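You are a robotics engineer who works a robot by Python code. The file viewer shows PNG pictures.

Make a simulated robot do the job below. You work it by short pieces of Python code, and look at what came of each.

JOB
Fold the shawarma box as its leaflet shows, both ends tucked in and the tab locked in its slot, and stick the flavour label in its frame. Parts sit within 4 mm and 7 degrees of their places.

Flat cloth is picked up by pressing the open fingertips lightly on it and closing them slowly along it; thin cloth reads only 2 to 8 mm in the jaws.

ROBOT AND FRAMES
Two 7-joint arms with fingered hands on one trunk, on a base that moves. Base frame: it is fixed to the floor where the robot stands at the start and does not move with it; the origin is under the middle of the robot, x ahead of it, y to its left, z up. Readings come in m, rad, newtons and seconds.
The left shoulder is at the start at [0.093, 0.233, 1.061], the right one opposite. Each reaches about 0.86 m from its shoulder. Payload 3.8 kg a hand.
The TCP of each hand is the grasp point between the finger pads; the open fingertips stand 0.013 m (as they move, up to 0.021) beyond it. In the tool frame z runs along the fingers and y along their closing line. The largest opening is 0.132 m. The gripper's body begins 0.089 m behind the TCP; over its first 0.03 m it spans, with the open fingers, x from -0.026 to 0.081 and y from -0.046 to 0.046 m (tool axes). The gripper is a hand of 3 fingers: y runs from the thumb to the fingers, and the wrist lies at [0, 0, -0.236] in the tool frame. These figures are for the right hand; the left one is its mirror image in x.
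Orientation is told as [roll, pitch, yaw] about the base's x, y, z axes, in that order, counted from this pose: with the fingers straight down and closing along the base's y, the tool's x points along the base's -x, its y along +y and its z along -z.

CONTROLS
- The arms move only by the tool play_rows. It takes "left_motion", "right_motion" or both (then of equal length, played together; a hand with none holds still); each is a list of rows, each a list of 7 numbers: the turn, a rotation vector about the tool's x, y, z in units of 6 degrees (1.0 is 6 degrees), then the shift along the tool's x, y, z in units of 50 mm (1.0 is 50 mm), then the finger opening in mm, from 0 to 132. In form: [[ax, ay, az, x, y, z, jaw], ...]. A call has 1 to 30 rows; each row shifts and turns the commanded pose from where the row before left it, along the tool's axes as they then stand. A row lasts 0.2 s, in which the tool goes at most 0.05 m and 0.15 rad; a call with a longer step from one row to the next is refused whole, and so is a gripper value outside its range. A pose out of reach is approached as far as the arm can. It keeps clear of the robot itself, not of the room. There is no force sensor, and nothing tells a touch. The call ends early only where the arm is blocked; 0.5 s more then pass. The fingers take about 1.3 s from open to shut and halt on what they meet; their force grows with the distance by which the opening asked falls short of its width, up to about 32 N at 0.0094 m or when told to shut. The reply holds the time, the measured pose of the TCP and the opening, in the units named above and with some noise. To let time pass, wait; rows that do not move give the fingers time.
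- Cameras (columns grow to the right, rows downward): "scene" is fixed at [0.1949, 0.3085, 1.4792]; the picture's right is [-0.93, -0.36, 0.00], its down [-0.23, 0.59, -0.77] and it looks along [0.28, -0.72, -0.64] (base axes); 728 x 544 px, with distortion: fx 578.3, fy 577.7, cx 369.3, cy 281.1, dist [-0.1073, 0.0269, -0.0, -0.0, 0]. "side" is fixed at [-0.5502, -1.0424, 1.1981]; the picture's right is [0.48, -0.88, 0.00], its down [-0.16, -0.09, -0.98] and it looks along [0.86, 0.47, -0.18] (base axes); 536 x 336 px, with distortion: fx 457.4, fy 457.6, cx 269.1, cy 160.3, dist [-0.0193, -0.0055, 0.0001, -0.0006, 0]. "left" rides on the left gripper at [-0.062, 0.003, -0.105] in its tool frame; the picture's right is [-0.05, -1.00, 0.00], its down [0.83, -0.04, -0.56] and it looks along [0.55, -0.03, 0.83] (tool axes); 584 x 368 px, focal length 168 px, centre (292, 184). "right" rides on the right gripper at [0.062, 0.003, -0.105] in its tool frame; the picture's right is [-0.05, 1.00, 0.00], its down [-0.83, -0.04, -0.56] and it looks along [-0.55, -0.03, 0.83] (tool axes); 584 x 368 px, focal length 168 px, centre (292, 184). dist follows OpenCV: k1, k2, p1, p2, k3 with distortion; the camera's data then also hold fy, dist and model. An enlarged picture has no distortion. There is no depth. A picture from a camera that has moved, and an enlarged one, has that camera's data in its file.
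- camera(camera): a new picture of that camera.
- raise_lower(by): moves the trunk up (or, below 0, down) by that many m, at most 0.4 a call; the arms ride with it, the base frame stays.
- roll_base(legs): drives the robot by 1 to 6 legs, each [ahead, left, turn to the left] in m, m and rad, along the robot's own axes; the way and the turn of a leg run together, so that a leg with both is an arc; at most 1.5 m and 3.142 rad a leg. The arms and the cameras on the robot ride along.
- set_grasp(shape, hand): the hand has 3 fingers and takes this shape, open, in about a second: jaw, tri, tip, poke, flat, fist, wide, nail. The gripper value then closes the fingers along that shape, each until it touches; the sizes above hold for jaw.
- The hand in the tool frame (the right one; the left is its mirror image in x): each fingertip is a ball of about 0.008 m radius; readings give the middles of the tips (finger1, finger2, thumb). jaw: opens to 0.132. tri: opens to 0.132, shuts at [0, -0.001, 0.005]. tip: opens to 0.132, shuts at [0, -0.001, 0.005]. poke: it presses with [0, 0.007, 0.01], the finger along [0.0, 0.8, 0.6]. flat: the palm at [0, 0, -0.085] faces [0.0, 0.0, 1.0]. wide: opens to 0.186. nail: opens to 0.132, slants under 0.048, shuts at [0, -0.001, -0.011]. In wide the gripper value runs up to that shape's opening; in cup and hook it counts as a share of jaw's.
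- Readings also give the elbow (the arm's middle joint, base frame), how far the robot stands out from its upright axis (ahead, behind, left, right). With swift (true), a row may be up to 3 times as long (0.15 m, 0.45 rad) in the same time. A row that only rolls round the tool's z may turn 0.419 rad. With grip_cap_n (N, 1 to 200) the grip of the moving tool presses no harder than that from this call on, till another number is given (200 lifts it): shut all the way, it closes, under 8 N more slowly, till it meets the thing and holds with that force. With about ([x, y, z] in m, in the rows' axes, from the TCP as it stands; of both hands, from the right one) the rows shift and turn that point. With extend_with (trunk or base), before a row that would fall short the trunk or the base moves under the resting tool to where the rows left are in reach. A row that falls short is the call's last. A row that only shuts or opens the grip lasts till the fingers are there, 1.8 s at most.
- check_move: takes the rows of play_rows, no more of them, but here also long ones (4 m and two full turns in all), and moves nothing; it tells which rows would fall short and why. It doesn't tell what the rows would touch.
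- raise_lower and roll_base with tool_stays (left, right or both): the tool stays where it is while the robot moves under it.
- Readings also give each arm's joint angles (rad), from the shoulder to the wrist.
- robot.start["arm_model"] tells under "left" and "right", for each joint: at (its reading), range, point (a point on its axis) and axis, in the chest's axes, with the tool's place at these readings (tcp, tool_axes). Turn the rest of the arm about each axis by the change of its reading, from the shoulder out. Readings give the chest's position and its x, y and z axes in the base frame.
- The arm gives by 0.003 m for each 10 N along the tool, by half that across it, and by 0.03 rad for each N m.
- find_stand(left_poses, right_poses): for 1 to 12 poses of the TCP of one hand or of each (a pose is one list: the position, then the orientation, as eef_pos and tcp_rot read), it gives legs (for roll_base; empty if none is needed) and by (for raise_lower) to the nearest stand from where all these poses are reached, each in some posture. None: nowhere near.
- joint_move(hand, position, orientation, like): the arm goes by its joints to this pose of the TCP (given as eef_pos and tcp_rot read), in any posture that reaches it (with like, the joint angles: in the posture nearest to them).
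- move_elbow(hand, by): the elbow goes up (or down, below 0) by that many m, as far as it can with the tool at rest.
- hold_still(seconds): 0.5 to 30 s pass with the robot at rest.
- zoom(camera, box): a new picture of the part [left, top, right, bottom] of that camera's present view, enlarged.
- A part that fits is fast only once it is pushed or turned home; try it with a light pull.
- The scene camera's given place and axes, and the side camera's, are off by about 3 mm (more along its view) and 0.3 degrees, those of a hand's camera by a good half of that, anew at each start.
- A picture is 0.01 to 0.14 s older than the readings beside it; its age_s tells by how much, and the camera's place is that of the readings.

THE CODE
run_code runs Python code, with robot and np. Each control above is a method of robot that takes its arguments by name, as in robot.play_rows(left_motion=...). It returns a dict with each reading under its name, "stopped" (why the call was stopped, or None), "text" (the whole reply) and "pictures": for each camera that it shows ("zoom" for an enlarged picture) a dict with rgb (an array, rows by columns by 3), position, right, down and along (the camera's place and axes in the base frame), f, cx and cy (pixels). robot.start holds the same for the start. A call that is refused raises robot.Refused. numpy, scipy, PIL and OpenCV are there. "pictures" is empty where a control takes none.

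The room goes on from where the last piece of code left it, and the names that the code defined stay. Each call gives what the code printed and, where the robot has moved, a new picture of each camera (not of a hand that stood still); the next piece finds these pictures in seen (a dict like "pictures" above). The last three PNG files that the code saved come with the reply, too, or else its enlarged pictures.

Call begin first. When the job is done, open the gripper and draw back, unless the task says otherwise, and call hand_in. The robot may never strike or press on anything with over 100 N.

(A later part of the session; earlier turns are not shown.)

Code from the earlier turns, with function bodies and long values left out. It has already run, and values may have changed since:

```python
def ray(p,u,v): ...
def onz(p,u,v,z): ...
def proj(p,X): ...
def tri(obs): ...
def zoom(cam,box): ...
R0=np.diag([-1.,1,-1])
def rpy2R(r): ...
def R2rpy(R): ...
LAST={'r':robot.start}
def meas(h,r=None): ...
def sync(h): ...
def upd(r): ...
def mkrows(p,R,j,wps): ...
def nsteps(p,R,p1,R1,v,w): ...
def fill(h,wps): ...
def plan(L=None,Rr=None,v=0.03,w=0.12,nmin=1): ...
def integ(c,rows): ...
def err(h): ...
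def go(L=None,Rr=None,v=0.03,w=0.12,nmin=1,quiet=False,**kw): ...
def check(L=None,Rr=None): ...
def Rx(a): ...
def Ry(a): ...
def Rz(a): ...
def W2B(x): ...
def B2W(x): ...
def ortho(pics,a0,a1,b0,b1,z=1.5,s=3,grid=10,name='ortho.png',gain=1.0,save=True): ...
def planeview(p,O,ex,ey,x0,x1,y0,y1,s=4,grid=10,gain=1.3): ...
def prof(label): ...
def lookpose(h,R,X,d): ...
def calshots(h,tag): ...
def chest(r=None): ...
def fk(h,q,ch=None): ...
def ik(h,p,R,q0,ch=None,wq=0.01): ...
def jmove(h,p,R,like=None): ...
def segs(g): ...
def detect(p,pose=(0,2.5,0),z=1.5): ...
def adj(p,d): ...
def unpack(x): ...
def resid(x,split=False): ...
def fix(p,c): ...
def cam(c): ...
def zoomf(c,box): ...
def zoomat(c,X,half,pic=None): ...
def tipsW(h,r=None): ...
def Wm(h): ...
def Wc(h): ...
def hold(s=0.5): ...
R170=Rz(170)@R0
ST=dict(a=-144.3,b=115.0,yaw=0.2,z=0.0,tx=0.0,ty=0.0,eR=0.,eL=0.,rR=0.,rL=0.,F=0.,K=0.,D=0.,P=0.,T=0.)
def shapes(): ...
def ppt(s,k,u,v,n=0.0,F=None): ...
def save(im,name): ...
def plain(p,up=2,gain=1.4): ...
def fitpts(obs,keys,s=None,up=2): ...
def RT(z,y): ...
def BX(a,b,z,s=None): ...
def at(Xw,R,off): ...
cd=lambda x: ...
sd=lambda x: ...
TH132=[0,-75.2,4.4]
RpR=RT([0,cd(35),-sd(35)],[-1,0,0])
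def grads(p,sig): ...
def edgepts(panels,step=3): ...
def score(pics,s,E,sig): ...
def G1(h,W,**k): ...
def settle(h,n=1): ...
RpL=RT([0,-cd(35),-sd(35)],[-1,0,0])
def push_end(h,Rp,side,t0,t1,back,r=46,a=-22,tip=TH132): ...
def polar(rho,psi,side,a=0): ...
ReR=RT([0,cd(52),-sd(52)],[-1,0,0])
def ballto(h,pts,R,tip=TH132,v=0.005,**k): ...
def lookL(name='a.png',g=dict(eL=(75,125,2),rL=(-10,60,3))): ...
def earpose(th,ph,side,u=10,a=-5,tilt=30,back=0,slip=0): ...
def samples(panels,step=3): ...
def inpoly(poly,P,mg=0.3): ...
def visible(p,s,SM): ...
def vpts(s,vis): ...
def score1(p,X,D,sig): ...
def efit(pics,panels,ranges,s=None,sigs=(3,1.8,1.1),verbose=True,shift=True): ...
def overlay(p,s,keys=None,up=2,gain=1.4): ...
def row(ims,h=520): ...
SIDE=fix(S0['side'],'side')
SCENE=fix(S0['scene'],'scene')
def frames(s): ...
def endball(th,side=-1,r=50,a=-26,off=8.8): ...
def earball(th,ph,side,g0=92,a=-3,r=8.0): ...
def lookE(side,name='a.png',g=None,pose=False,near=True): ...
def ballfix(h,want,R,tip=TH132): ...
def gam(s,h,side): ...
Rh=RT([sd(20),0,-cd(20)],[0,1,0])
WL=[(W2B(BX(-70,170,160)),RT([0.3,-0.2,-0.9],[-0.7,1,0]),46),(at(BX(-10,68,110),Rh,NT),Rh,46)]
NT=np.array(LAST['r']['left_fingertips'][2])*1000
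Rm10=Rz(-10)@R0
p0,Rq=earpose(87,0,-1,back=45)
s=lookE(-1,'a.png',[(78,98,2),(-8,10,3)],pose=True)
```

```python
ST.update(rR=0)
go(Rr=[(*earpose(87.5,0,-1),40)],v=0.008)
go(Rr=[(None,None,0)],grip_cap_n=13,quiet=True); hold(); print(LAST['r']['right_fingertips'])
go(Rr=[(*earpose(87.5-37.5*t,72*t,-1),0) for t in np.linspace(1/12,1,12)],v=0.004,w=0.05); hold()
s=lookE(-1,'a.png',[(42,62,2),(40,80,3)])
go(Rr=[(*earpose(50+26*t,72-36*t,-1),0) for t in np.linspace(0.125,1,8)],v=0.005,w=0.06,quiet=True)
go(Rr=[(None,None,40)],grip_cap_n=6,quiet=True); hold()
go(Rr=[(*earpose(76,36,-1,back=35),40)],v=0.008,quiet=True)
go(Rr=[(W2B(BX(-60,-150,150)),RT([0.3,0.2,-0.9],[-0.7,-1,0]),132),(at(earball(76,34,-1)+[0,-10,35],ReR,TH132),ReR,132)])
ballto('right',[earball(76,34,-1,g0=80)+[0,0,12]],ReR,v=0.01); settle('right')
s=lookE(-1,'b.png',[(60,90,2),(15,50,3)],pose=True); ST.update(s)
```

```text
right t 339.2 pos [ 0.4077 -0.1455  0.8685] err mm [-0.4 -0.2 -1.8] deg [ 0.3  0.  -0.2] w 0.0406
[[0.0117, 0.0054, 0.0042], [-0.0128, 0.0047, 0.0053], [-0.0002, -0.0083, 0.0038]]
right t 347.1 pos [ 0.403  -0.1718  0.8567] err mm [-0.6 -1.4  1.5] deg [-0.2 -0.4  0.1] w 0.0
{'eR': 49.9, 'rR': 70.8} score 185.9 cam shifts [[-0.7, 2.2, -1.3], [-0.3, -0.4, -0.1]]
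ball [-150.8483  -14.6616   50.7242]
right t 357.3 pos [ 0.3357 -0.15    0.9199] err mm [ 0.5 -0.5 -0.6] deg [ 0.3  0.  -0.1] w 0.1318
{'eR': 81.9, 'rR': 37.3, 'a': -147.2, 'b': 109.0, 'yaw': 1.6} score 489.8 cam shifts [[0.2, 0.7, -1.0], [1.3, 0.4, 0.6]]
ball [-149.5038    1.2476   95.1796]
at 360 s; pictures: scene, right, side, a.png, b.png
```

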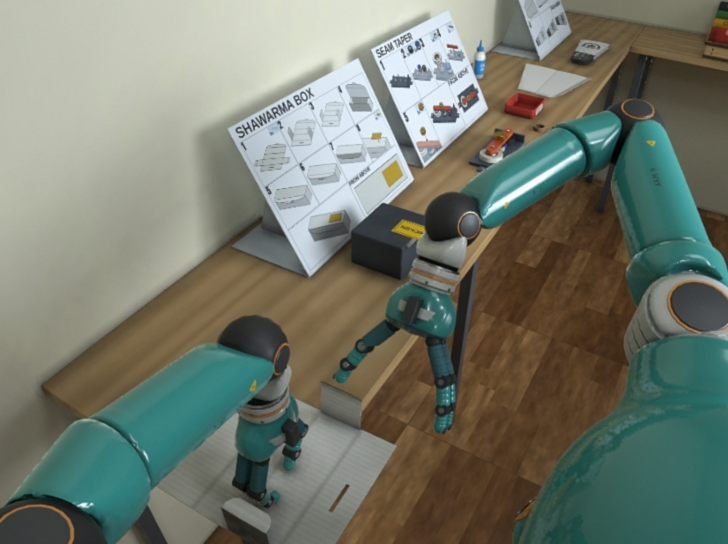

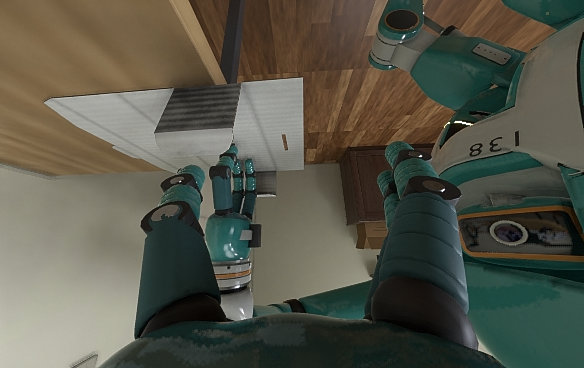

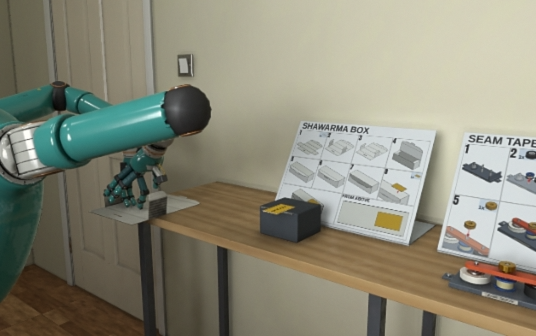

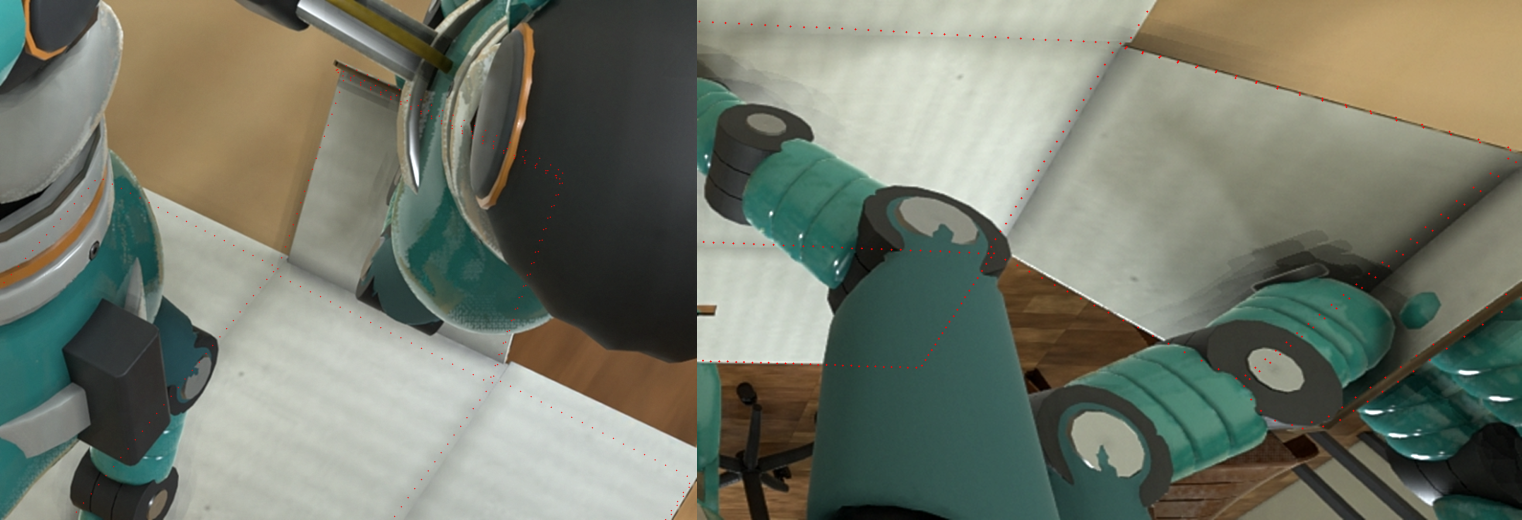

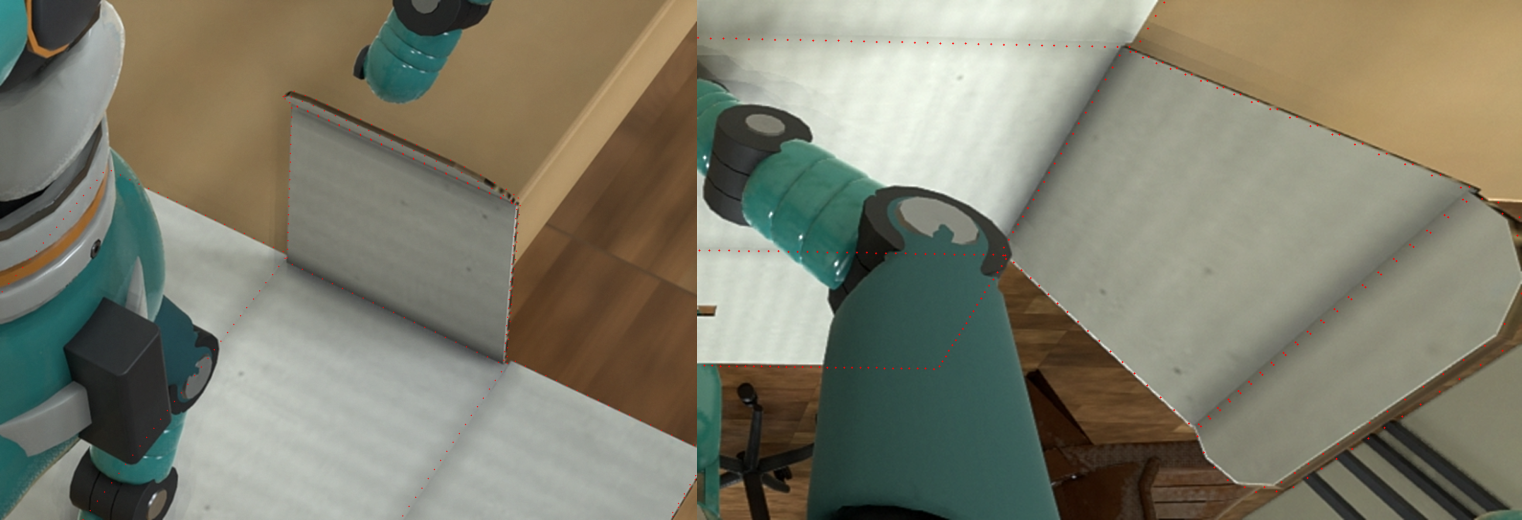

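```python
th0,ph0=ST['eR'],ST['rR']; c0=earball(th0,ph0,-1,g0=84); print(c0,LAST['r']['right_fingertips'])
ballto('right',[c0+[0,0,6]],ReR,v=0.004); settle('right'); print(tipsW('right')[2])
ballto('right',[c0+[0,0,3],c0+[0,0,-5.5]],ReR,v=0.002); hold()
s=lookE(-1,'a.png',[(65,95,2),(35,80,3)]); print(gam(s,'right',-1))
```

```text
[-147.2957    3.8485   81.8483] [[0.0119, 0.0741, 0.0045], [-0.0121, 0.0751, 0.0041], [-0.0002, -0.074, 0.0036]]
[-149.025     2.4941   87.263 ]
{'eR': 77.0, 'rR': 60.4} score 510.4 cam shifts [[-0.6, -0.4, 0.1], [0.5, -0.6, -0.5]]
ball [-148.8731    3.9682   77.7191]
(np.float64(81.83429338202303), np.float64(8.51598571795728))
at 364 s; pictures: scene, right, side, a.png
```

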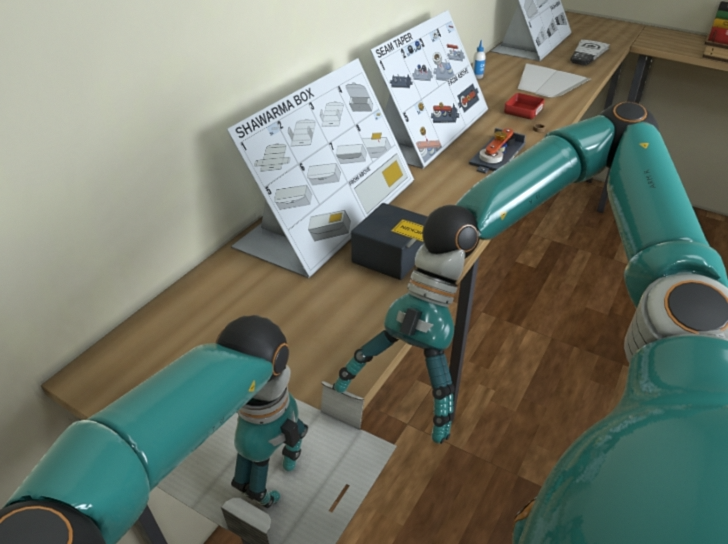

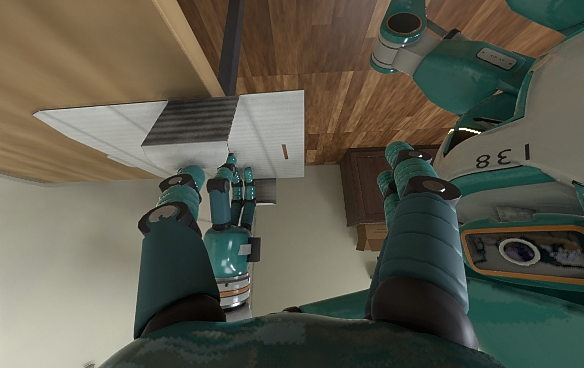

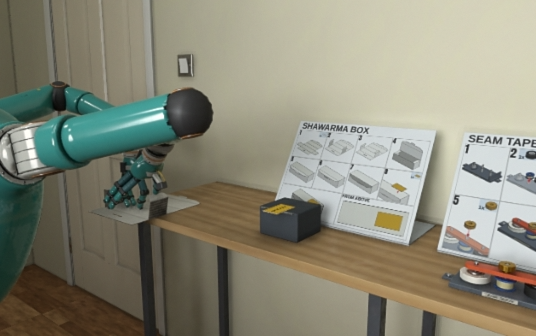

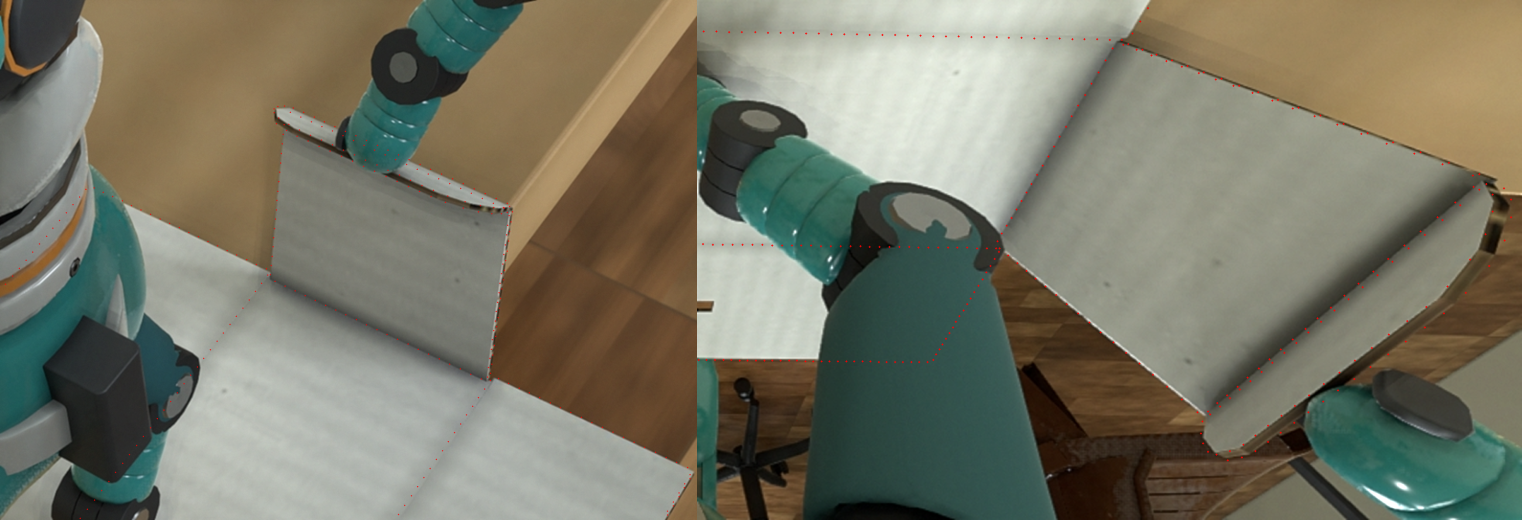

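```python
ballto('right',[earball(77-3*min(1,2*t),64+65*t,-1,g0=82) for t in np.linspace(0,1,16)],ReR,v=0.003); hold()
s=lookE(-1,'a.png',[(62,90,2),(112,140,3)])
ballto('right',[earball(74,p,-1,g0=82) for p in np.linspace(124,86,6)]+[earball(74,86,-1,g0=82)+[0,-5,15]],ReR,v=0.005); hold()
s=lookE(-1,'b.png',[(62,90,2),(75,102,3)]); ST.update(s)
```

```text
{'eR': 74.3, 'rR': 133.4} score 460.7 cam shifts [[-1.2, -0.9, 0.7], [0.1, -0.2, -0.8]]
ball [-147.7601    5.0396   55.1032]
{'eR': 74.0, 'rR': 85.8} score 488.2 cam shifts [[-1.2, -1.2, 0.6], [0.8, -1.3, -0.3]]
ball [-147.377     0.4849   82.5874]
at 371 s; pictures: scene, right, side, a.png, b.png
```

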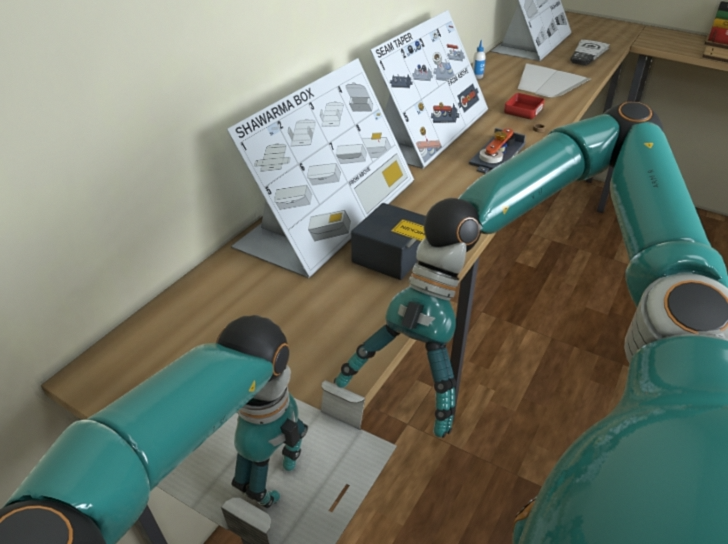

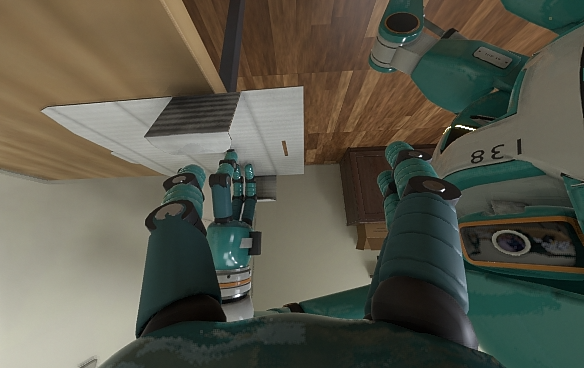

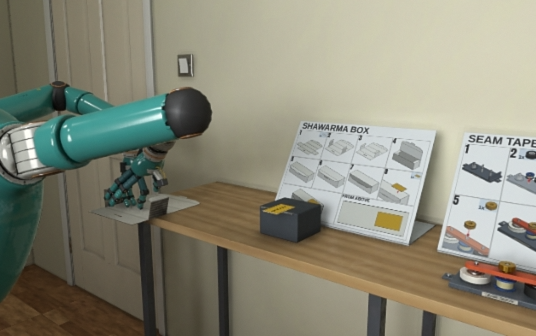

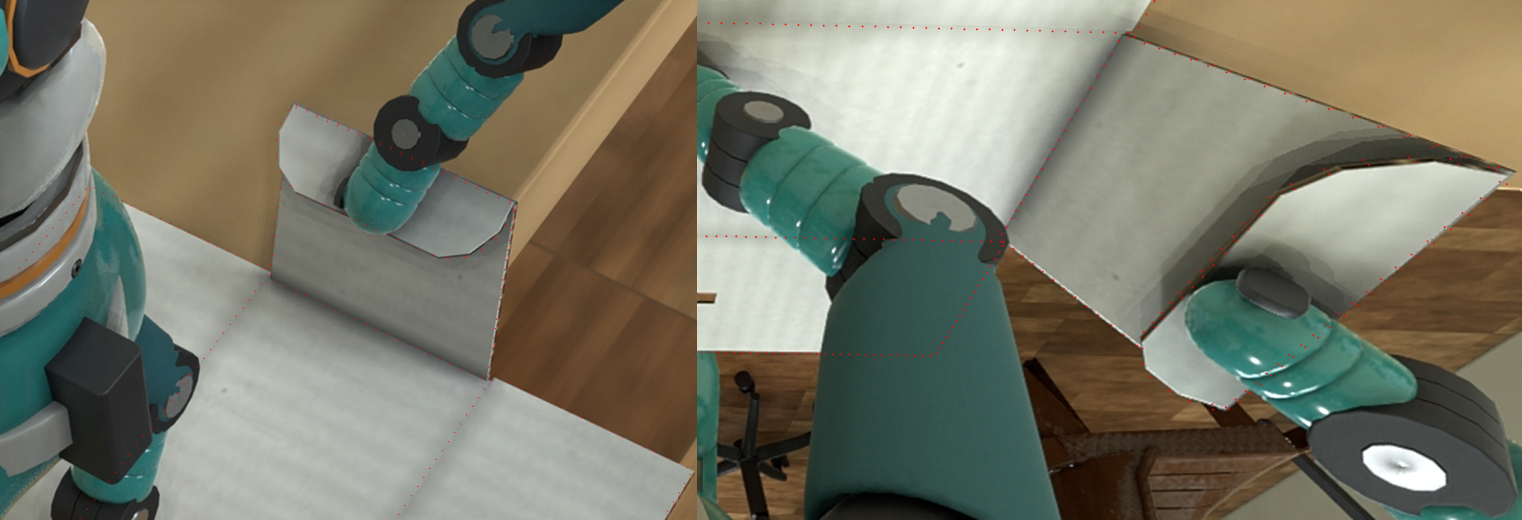

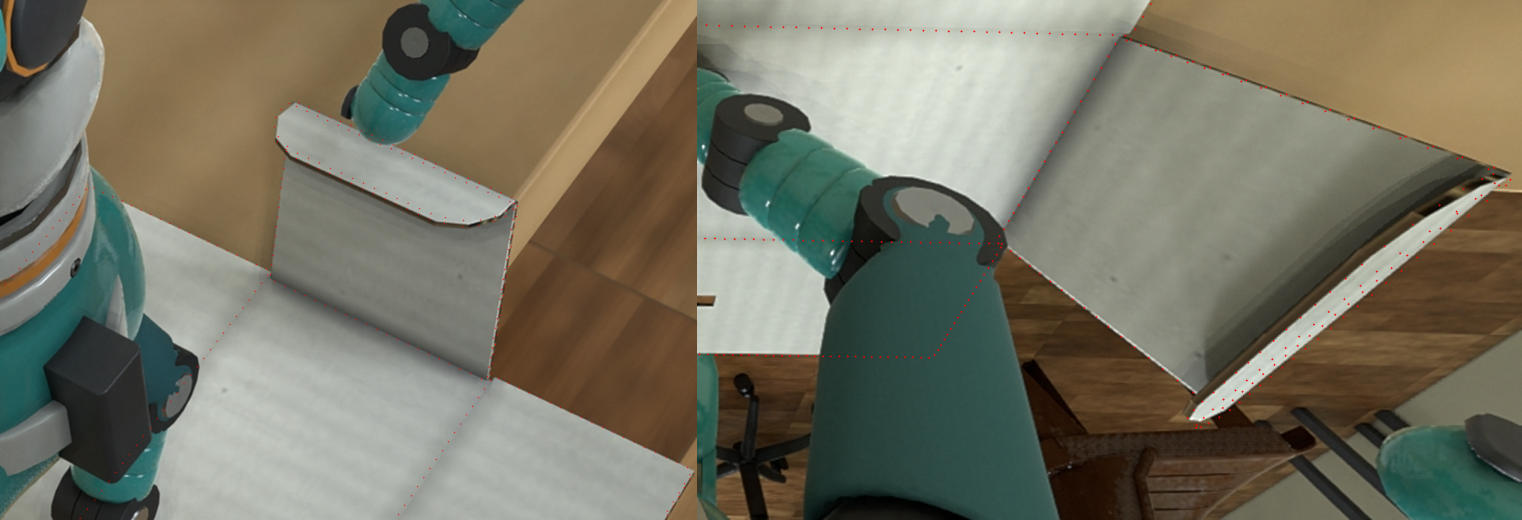

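```python
ballto('right',[earball(74,86,-1,g0=82)+[0,0,5]]+[earball(74,p,-1,g0=82) for p in np.linspace(88,130.5,11)],ReR,v=0.003); hold()
s=lookE(-1,'a.png',[(62,90,2),(115,144,3)])
ballto('right',[earball(74,p,-1,g0=82) for p in np.linspace(125,88,6)]+[earball(74,88,-1,g0=82)+[0,-5,15]],ReR,v=0.005); hold()
s=lookE(-1,'a.png',[(62,90,2),(75,102,3)]); ST.update(s)
ballto('right',[polar(85,55,-1,-15)],ReR,v=0.01); ballto('right',[endball(55,-1,46,-18)],RpR,v=0.01); settle('right')
ballto('right',[endball(t,-1,44,-18) for t in np.linspace(65,127,14)],RpR,v=0.005); hold()
s=lookE(-1,'b.png',[(115,135,2),(80,100,3)])
ballto('right',[endball(t,-1,44,-18) for t in np.linspace(120,66,8)],RpR,v=0.005); hold(1)
s=lookE(-1,'c.png',[(75,100,2),(80,100,3)]); ST.update(s)
```

```text
{'eR': 73.3, 'rR': 133.9} score 478.4 cam shifts [[-0.1, -0.9, -0.9], [-0.1, -0.1, -0.8]]
ball [-148.7143    3.1987   56.2793]
{'eR': 73.1, 'rR': 94.8} score 514.8 cam shifts [[-1.1, -0.6, 0.1], [1.4, 0.2, -0.1]]
ball [-147.75     -0.5215   84.8078]
{'eR': 126.9, 'rR': 89.0} score 318.0 cam shifts [[-0.1, 0.5, -0.5], [-0.1, -0.3, 0.0]]
ball [-163.0857   21.0489   40.9703]
{'eR': 88.6, 'rR': 98.7} score 476.5 cam shifts [[-0.3, 0.2, -0.7], [0.3, -1.3, -0.1]]
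ball [-161.0281  -23.5134   35.9694]
at 391 s; pictures: scene, right, side, a.png, b.png, c.png
```

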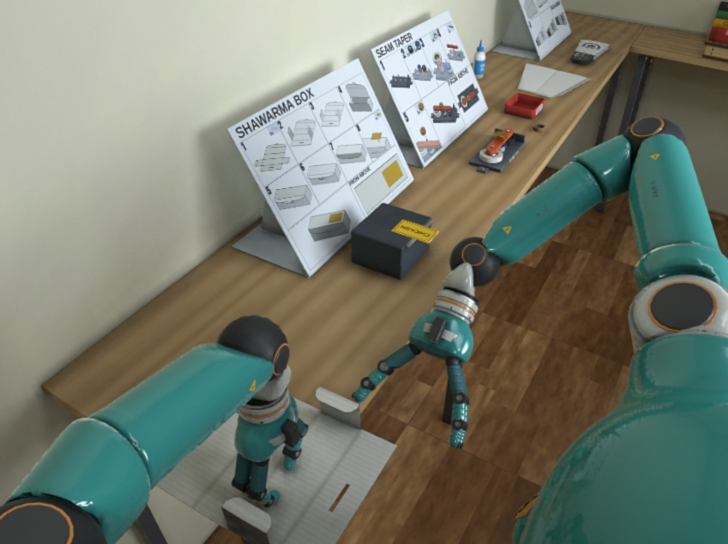

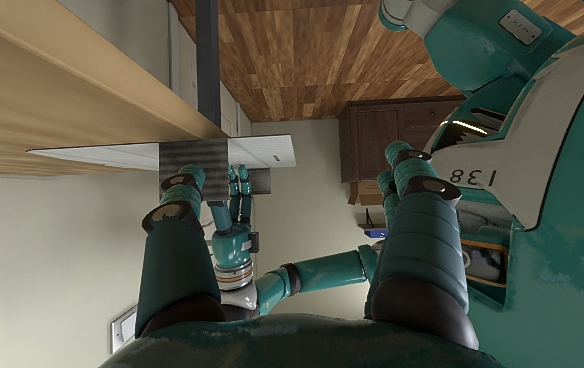

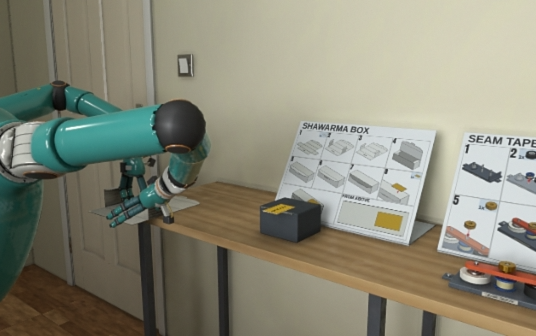

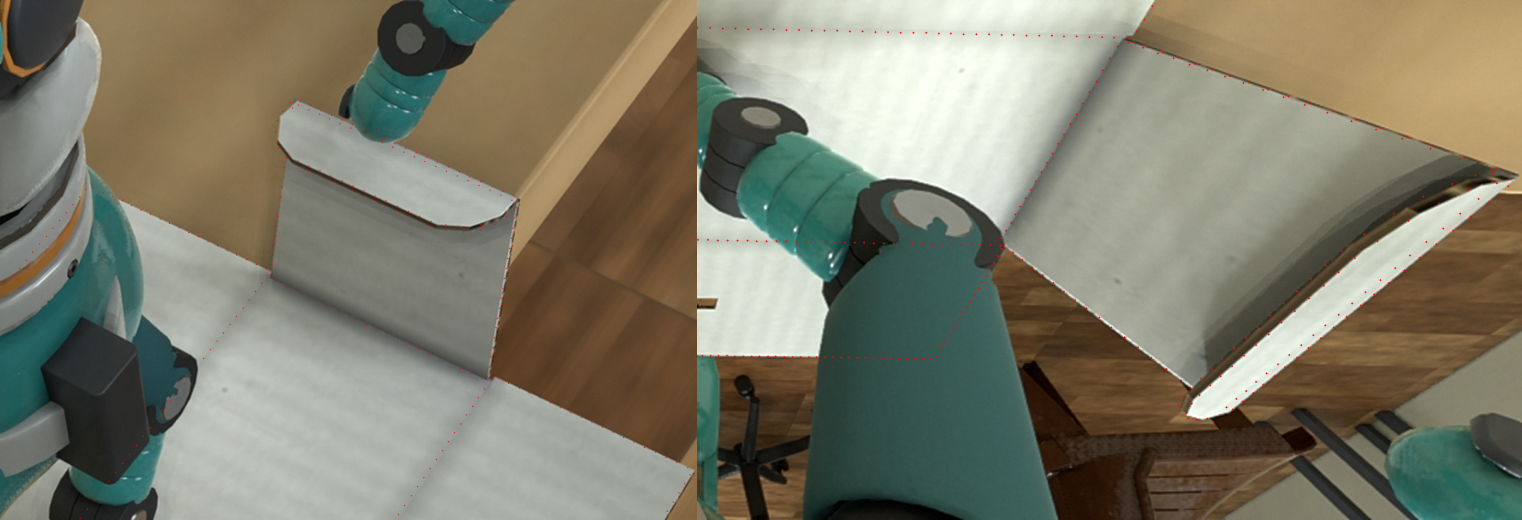

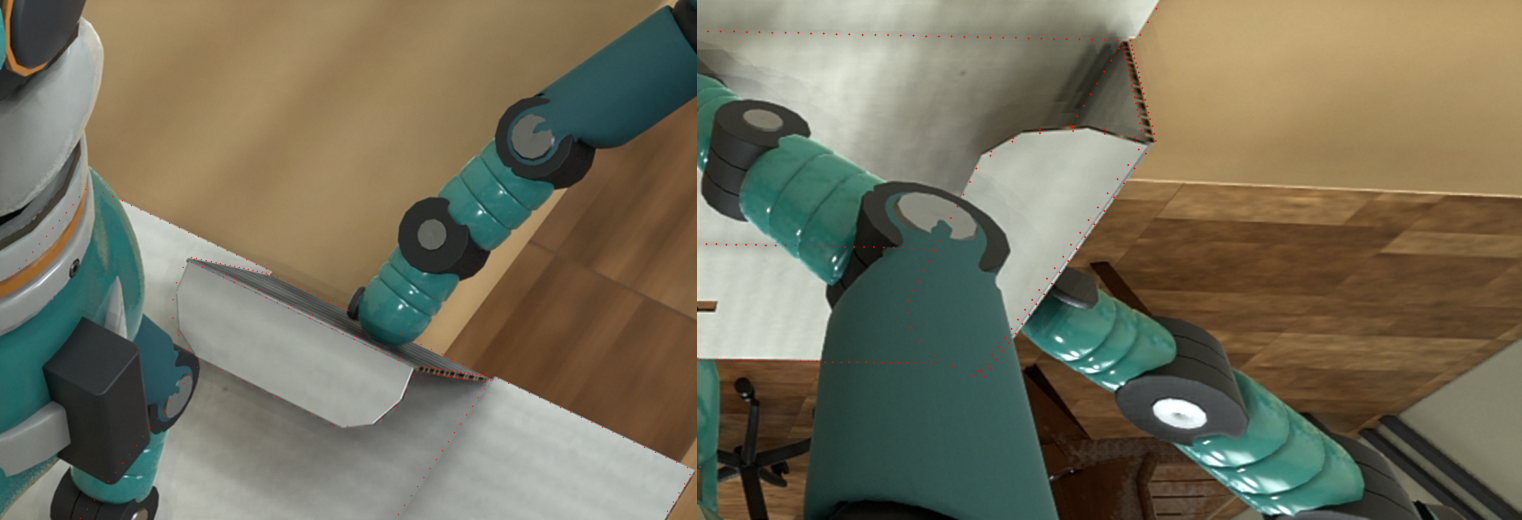

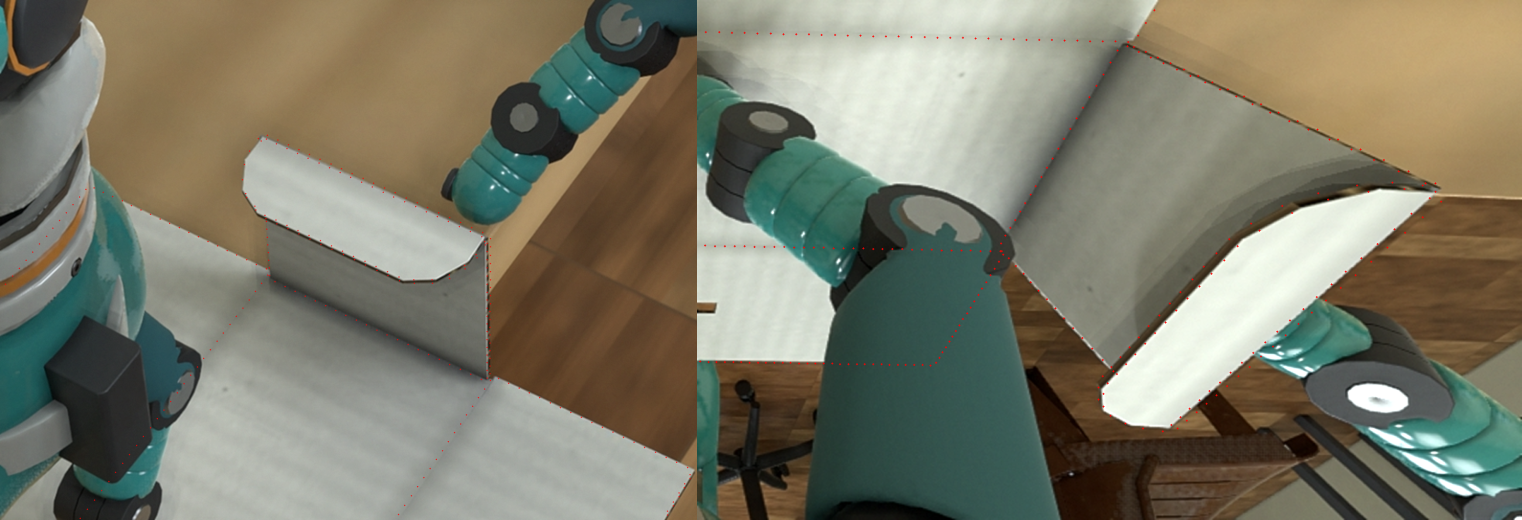

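```python
Rh2=RT([sd(20),0,-cd(20)],[0,-1,0])
ballto('right',[polar(110,50,-1,-18)],RpR,v=0.015)
WR=[(W2B(BX(-70,-170,160)),RT([0.3,0.2,-0.9],[-0.7,-1,0]),46),(at(BX(-10,-68,120),Rh2,NT),Rh2,46)]
go(Rr=WR)
def lookE2(side,name,g):
    k='L' if side>0 else 'R'; X=W2B(BX(0,side*95,40)); holder='right' if side>0 else 'left'
    pics=[zoomat('side',X,42,SIDE),zoomat(holder,X,130),zoomat('scene',X,62,SCENE)]
    s=efit(pics,['e'+k,'r'+k,'F','K'],{'e'+k:g[0],'r'+k:g[1]}); save(row([overlay(p,s,['e'+k,'r'+k,'F','K']) for p in pics[:2]]),name); LAST['pics']=pics; return s
s=lookE2(-1,'a.png',[(80,98,2),(80,104,3)])
s1=efit(LAST['pics'][:1],['eR','rR','F','K'],dict(eR=(80,98,1),rR=(80,104,1)))
```

```text
right t 396.8 pos [ 0.4082 -0.1444  0.9078] err mm [-0.7 -1.3 -0.7] deg [-0.3  0.3 -0.2] w 0.0457
{'eR': 89.2, 'rR': 96.3} score 477.9 cam shifts [[-0.5, 0.0, 0.3]]
{'eR': 89.0, 'rR': 95.7} score 233.0 cam shifts []
at 397 s; pictures: scene, right, side, a.png
```

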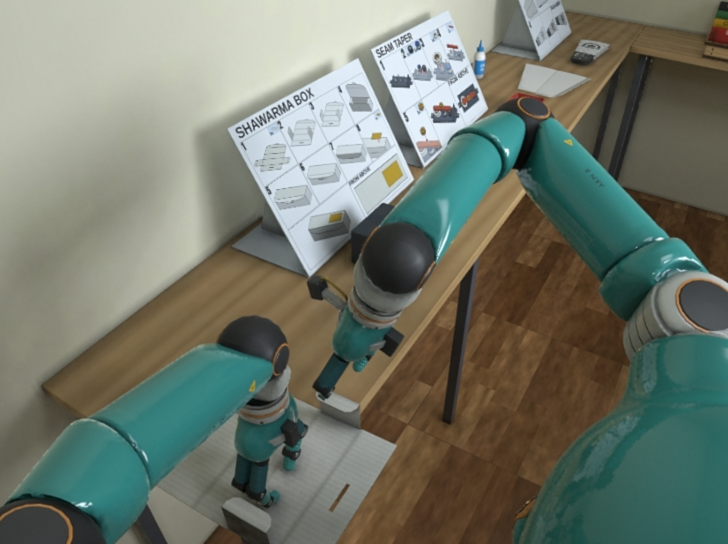

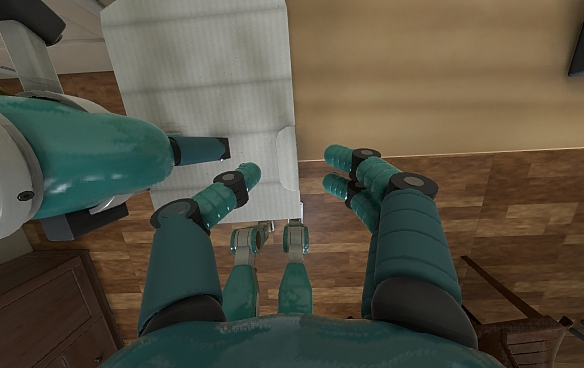

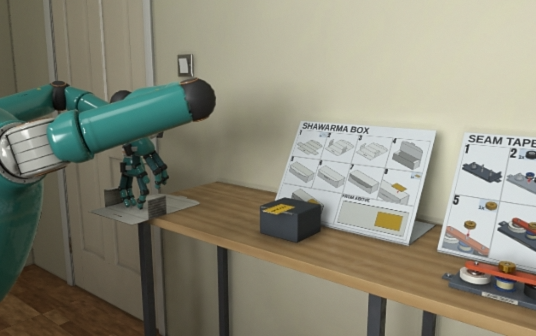

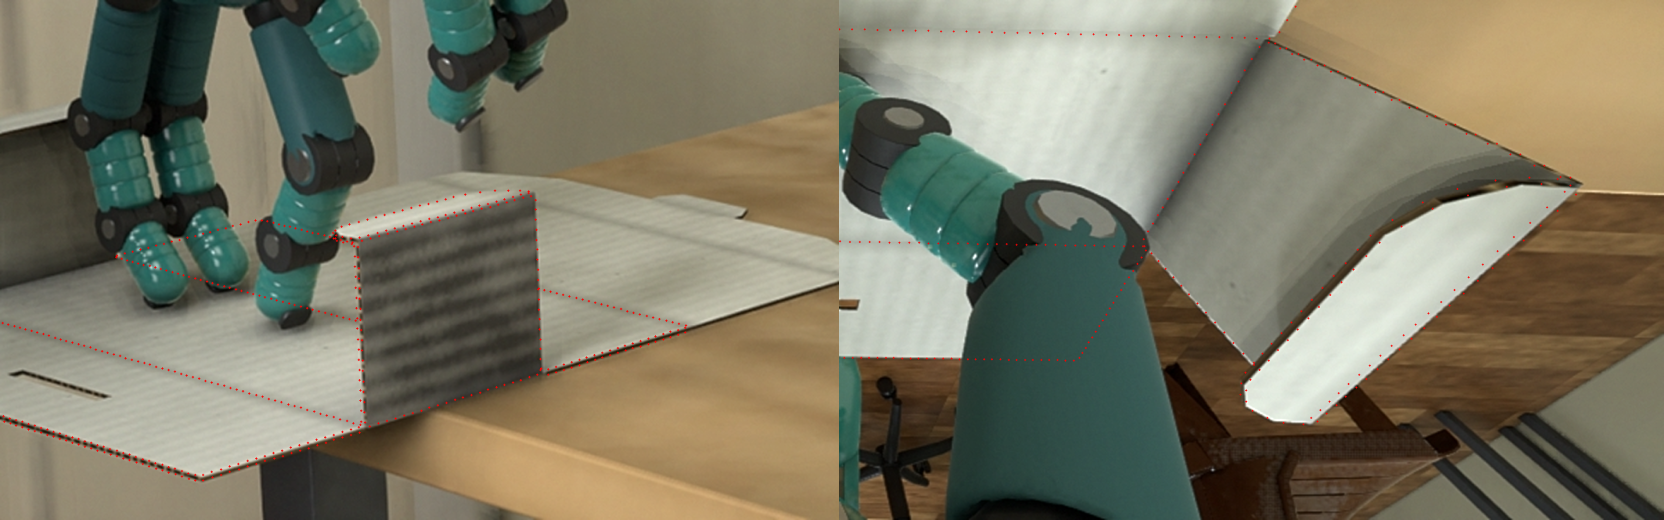

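```python
ST.update(eR=89,rR=96)
upd(robot.set_grasp(shape='nail',hand='right'))
go(Rr=[(None,None,60)],quiet=True); go(Rr=[(None,None,46)],quiet=True); hold(); print(LAST['r']['right_fingertips'],LAST['r']['right_gripper_width'])
NT=np.array(LAST['r']['right_fingertips'][2])*1000
ballto('right',[BX(-12,-68,75)],Rh2,tip=NT,v=0.01); settle('right')
ballto('right',[BX(-12,-68,40),BX(-12,-88,40)],Rh2,tip=NT,v=0.008); settle('right'); print(tipsW('right')[2])
ballto('right',[BX(-12,-88,44),BX(-12,-87.3,46.8)],Rh2,tip=NT,v=0.0015); hold(); print(tipsW('right')[2])
ballto('right',[BX(-12,-87,40),BX(-12,-68,40),BX(-12,-68,110)],Rh2,tip=NT,v=0.008); hold()
s=lookE2(-1,'a.png',[(80,98,2),(80,104,3)]); ST.update(s)
s1=efit(LAST['pics'][:1],['eR','rR','F','K'],dict(eR=(80,98,1),rR=(80,104,1)))
```

```text
[[0.0123, 0.031, -0.0111], [-0.012, 0.0311, -0.0109], [0.0001, -0.0319, -0.0121]] 0.0475
[-157.3489   21.1326   41.9748]
[-156.6769   21.3527   47.8748]
{'eR': 87.6, 'rR': 89.6} score 438.0 cam shifts [[-0.3, 0.2, 0.4]]
{'eR': 87.5, 'rR': 89.3} score 226.7 cam shifts []
at 412 s; pictures: scene, right, side, a.png
```

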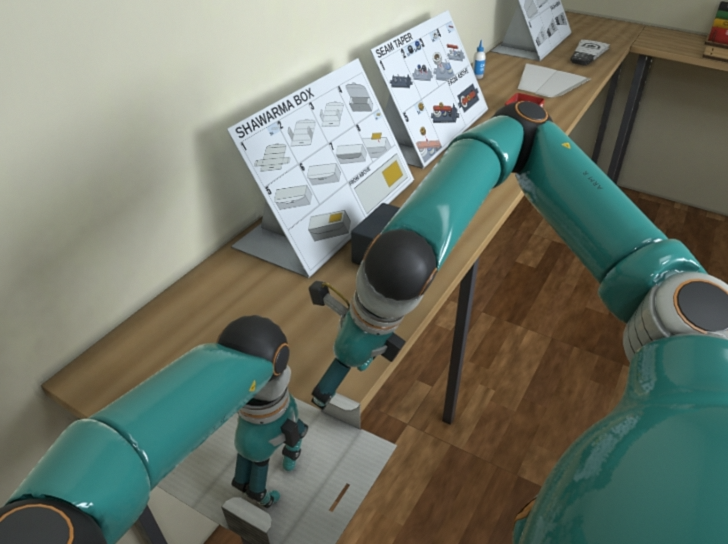

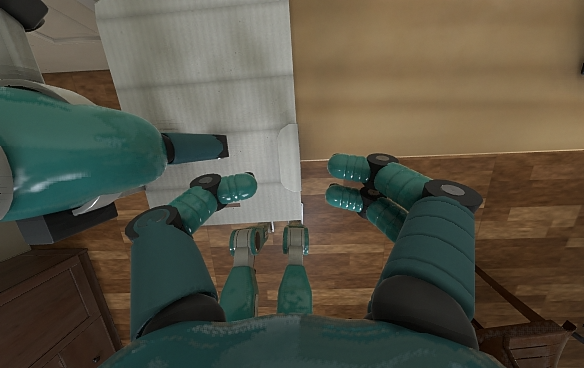

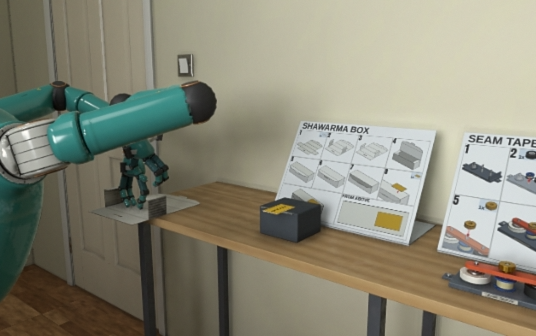

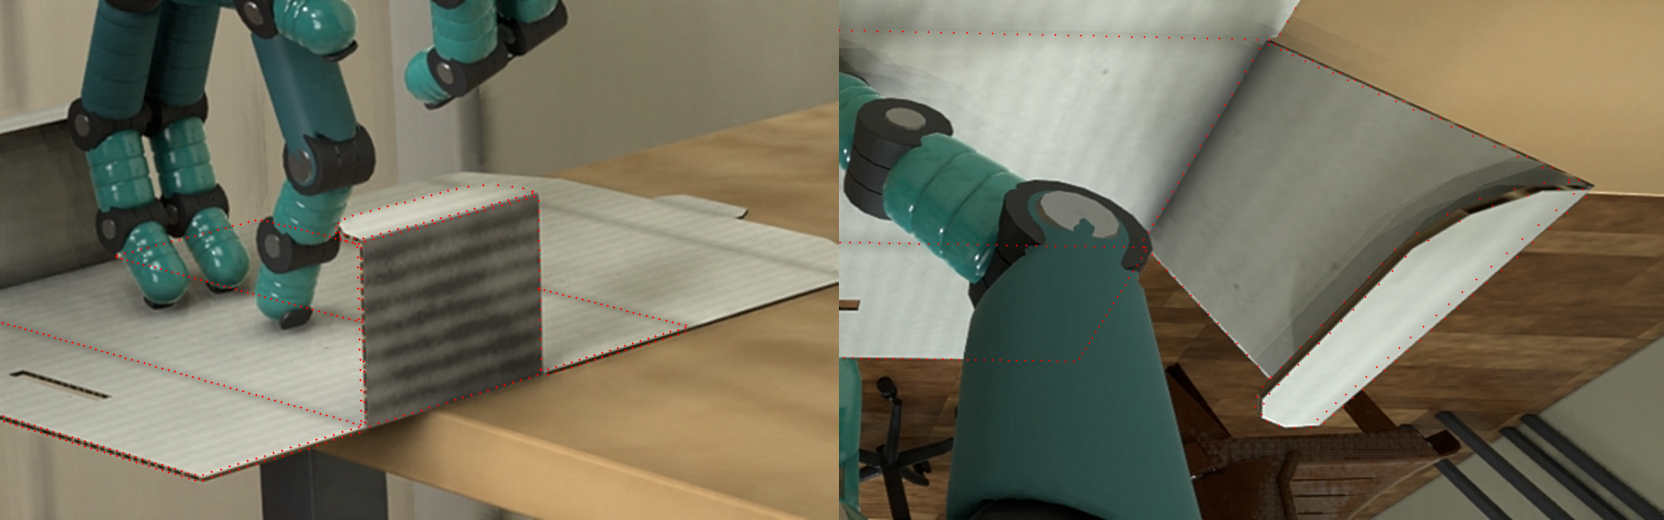

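```python
ballto('right',[BX(-30,-120,125)],Rh2,tip=NT,v=0.02)
upd(robot.set_grasp(shape='jaw',hand='right'))
go(Rr=[(W2B(BX(-70,-170,150)),RT([0.3,0.2,-0.9],[-0.7,-1,0]),132),(at(polar(110,50,-1,-18),RpR,TH132),RpR,132)],quiet=True)
ballto('right',[endball(60,-1,46,-18)],RpR,v=0.01); settle('right')
ballto('right',[endball(t,-1,44,-18) for t in np.linspace(75,127.5,12)],RpR,v=0.005); hold()
s=lookE(-1,'b.png',[(120,135,2),(84,96,3)])
ballto('right',[endball(t,-1,44,-18) for t in np.linspace(120,66,8)],RpR,v=0.005); hold(1)
s=lookE(-1,'c.png',[(82,100,2),(84,96,3)]); ST.update(eR=s['eR'])
```

```text
{'eR': 129.0, 'rR': 91.7} score 298.8 cam shifts [[0.2, 0.2, 0.0], [0.7, -0.4, 1.8]]
ball [-162.6902   22.4317   40.4449]
{'eR': 94.0, 'rR': 89.7} score 441.0 cam shifts [[-0.2, -0.0, 0.6], [0.5, -0.2, -0.4]]
ball [-162.6791  -22.5498   36.3449]
at 430 s; pictures: scene, right, side, b.png, c.png
```

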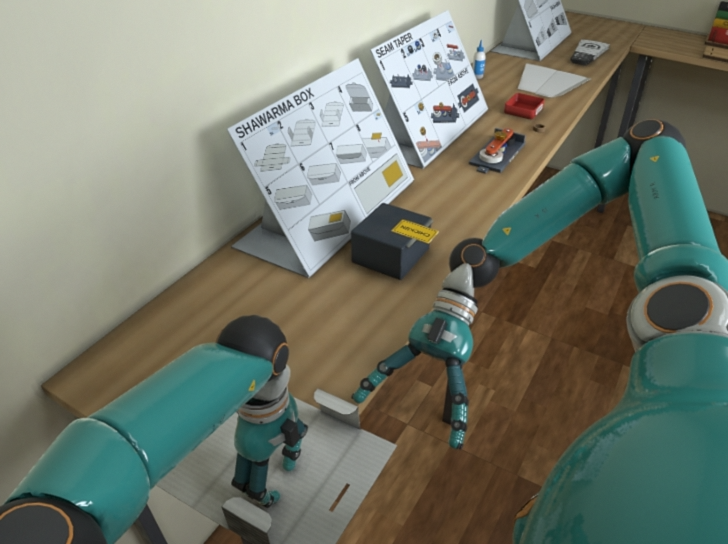

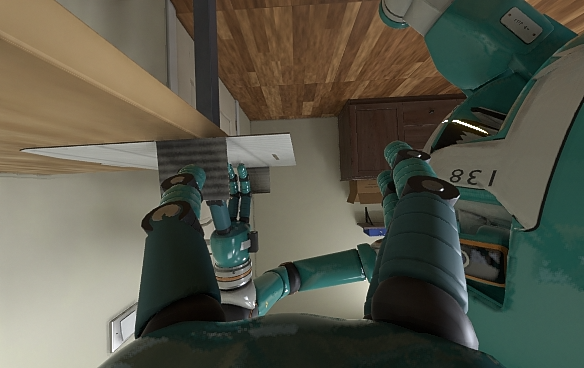

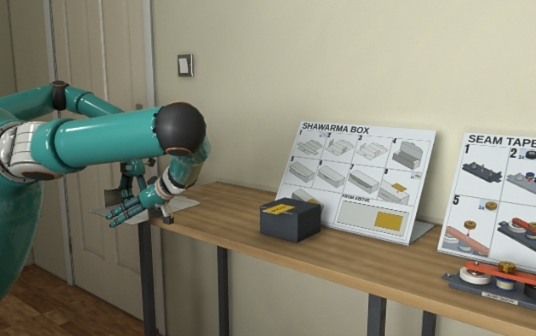

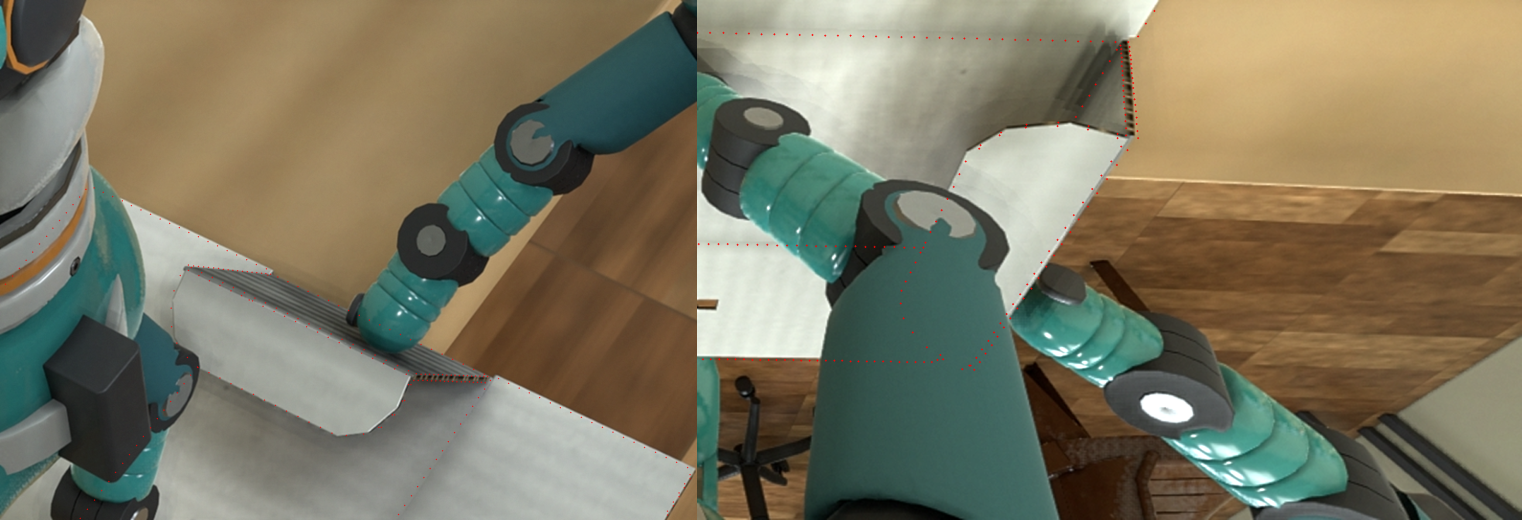

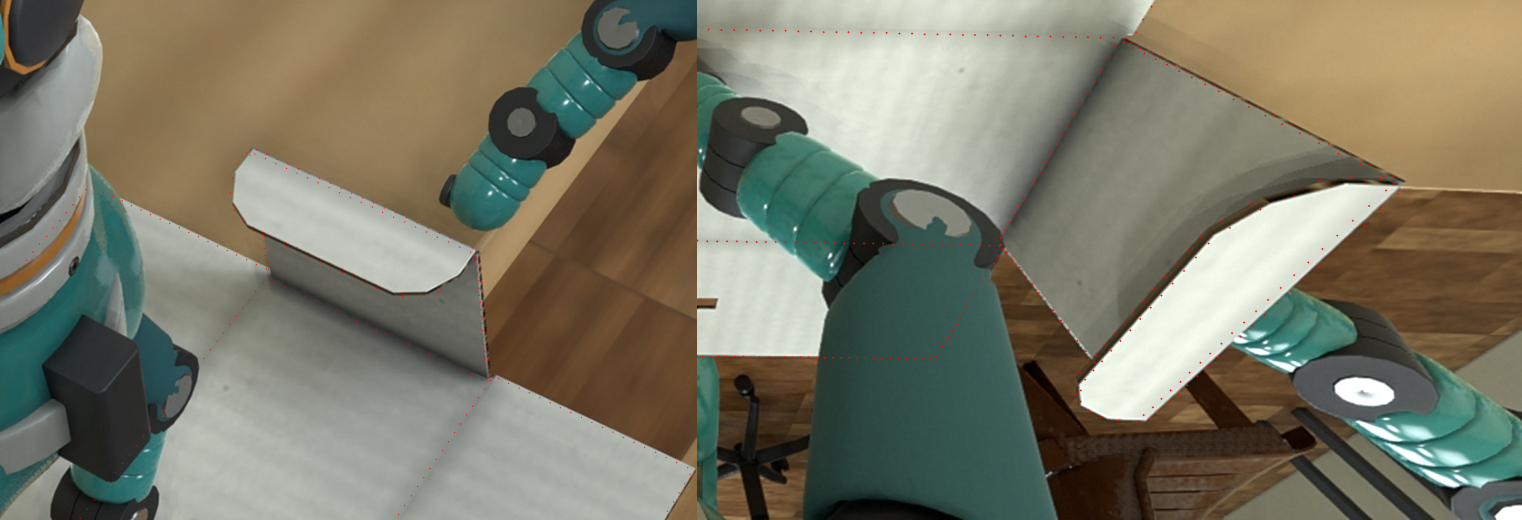

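```python
ST.update(rR=89.5)
ballto('right',[polar(110,50,-1,-18)],RpR,v=0.015)
go(Rr=[(W2B(BX(-70,-170,160)),RT([0.3,0.2,-0.9],[-0.7,-1,0]),46),(at(BX(-10,-68,120),Rh2,NT),Rh2,46)],quiet=True)
upd(robot.set_grasp(shape='nail',hand='right'))
go(Rr=[(None,None,60)],quiet=True); go(Rr=[(None,None,46)],quiet=True); hold()
NT=np.array(LAST['r']['right_fingertips'][2])*1000
ballto('right',[BX(-12,-67,80),BX(-12,-67,55.5)],Rh2,tip=NT,v=0.01); settle('right'); print(tipsW('right')[2],BX(-12,-67,55.5))
ballto('right',[BX(-12,-72,55.5),BX(-12,-76,56)],Rh2,tip=NT,v=0.0015); hold()
s=lookE2(-1,'a.png',[(84,98,2),(84,98,3)])
```

```text
[-158.4387   41.3698   56.209 ] [-157.3499   41.6724   55.5   ]
{'eR': 89.7, 'rR': 92.8} score 394.4 cam shifts [[-0.3, -0.3, -0.6]]
at 445 s; pictures: scene, right, side, a.png
```

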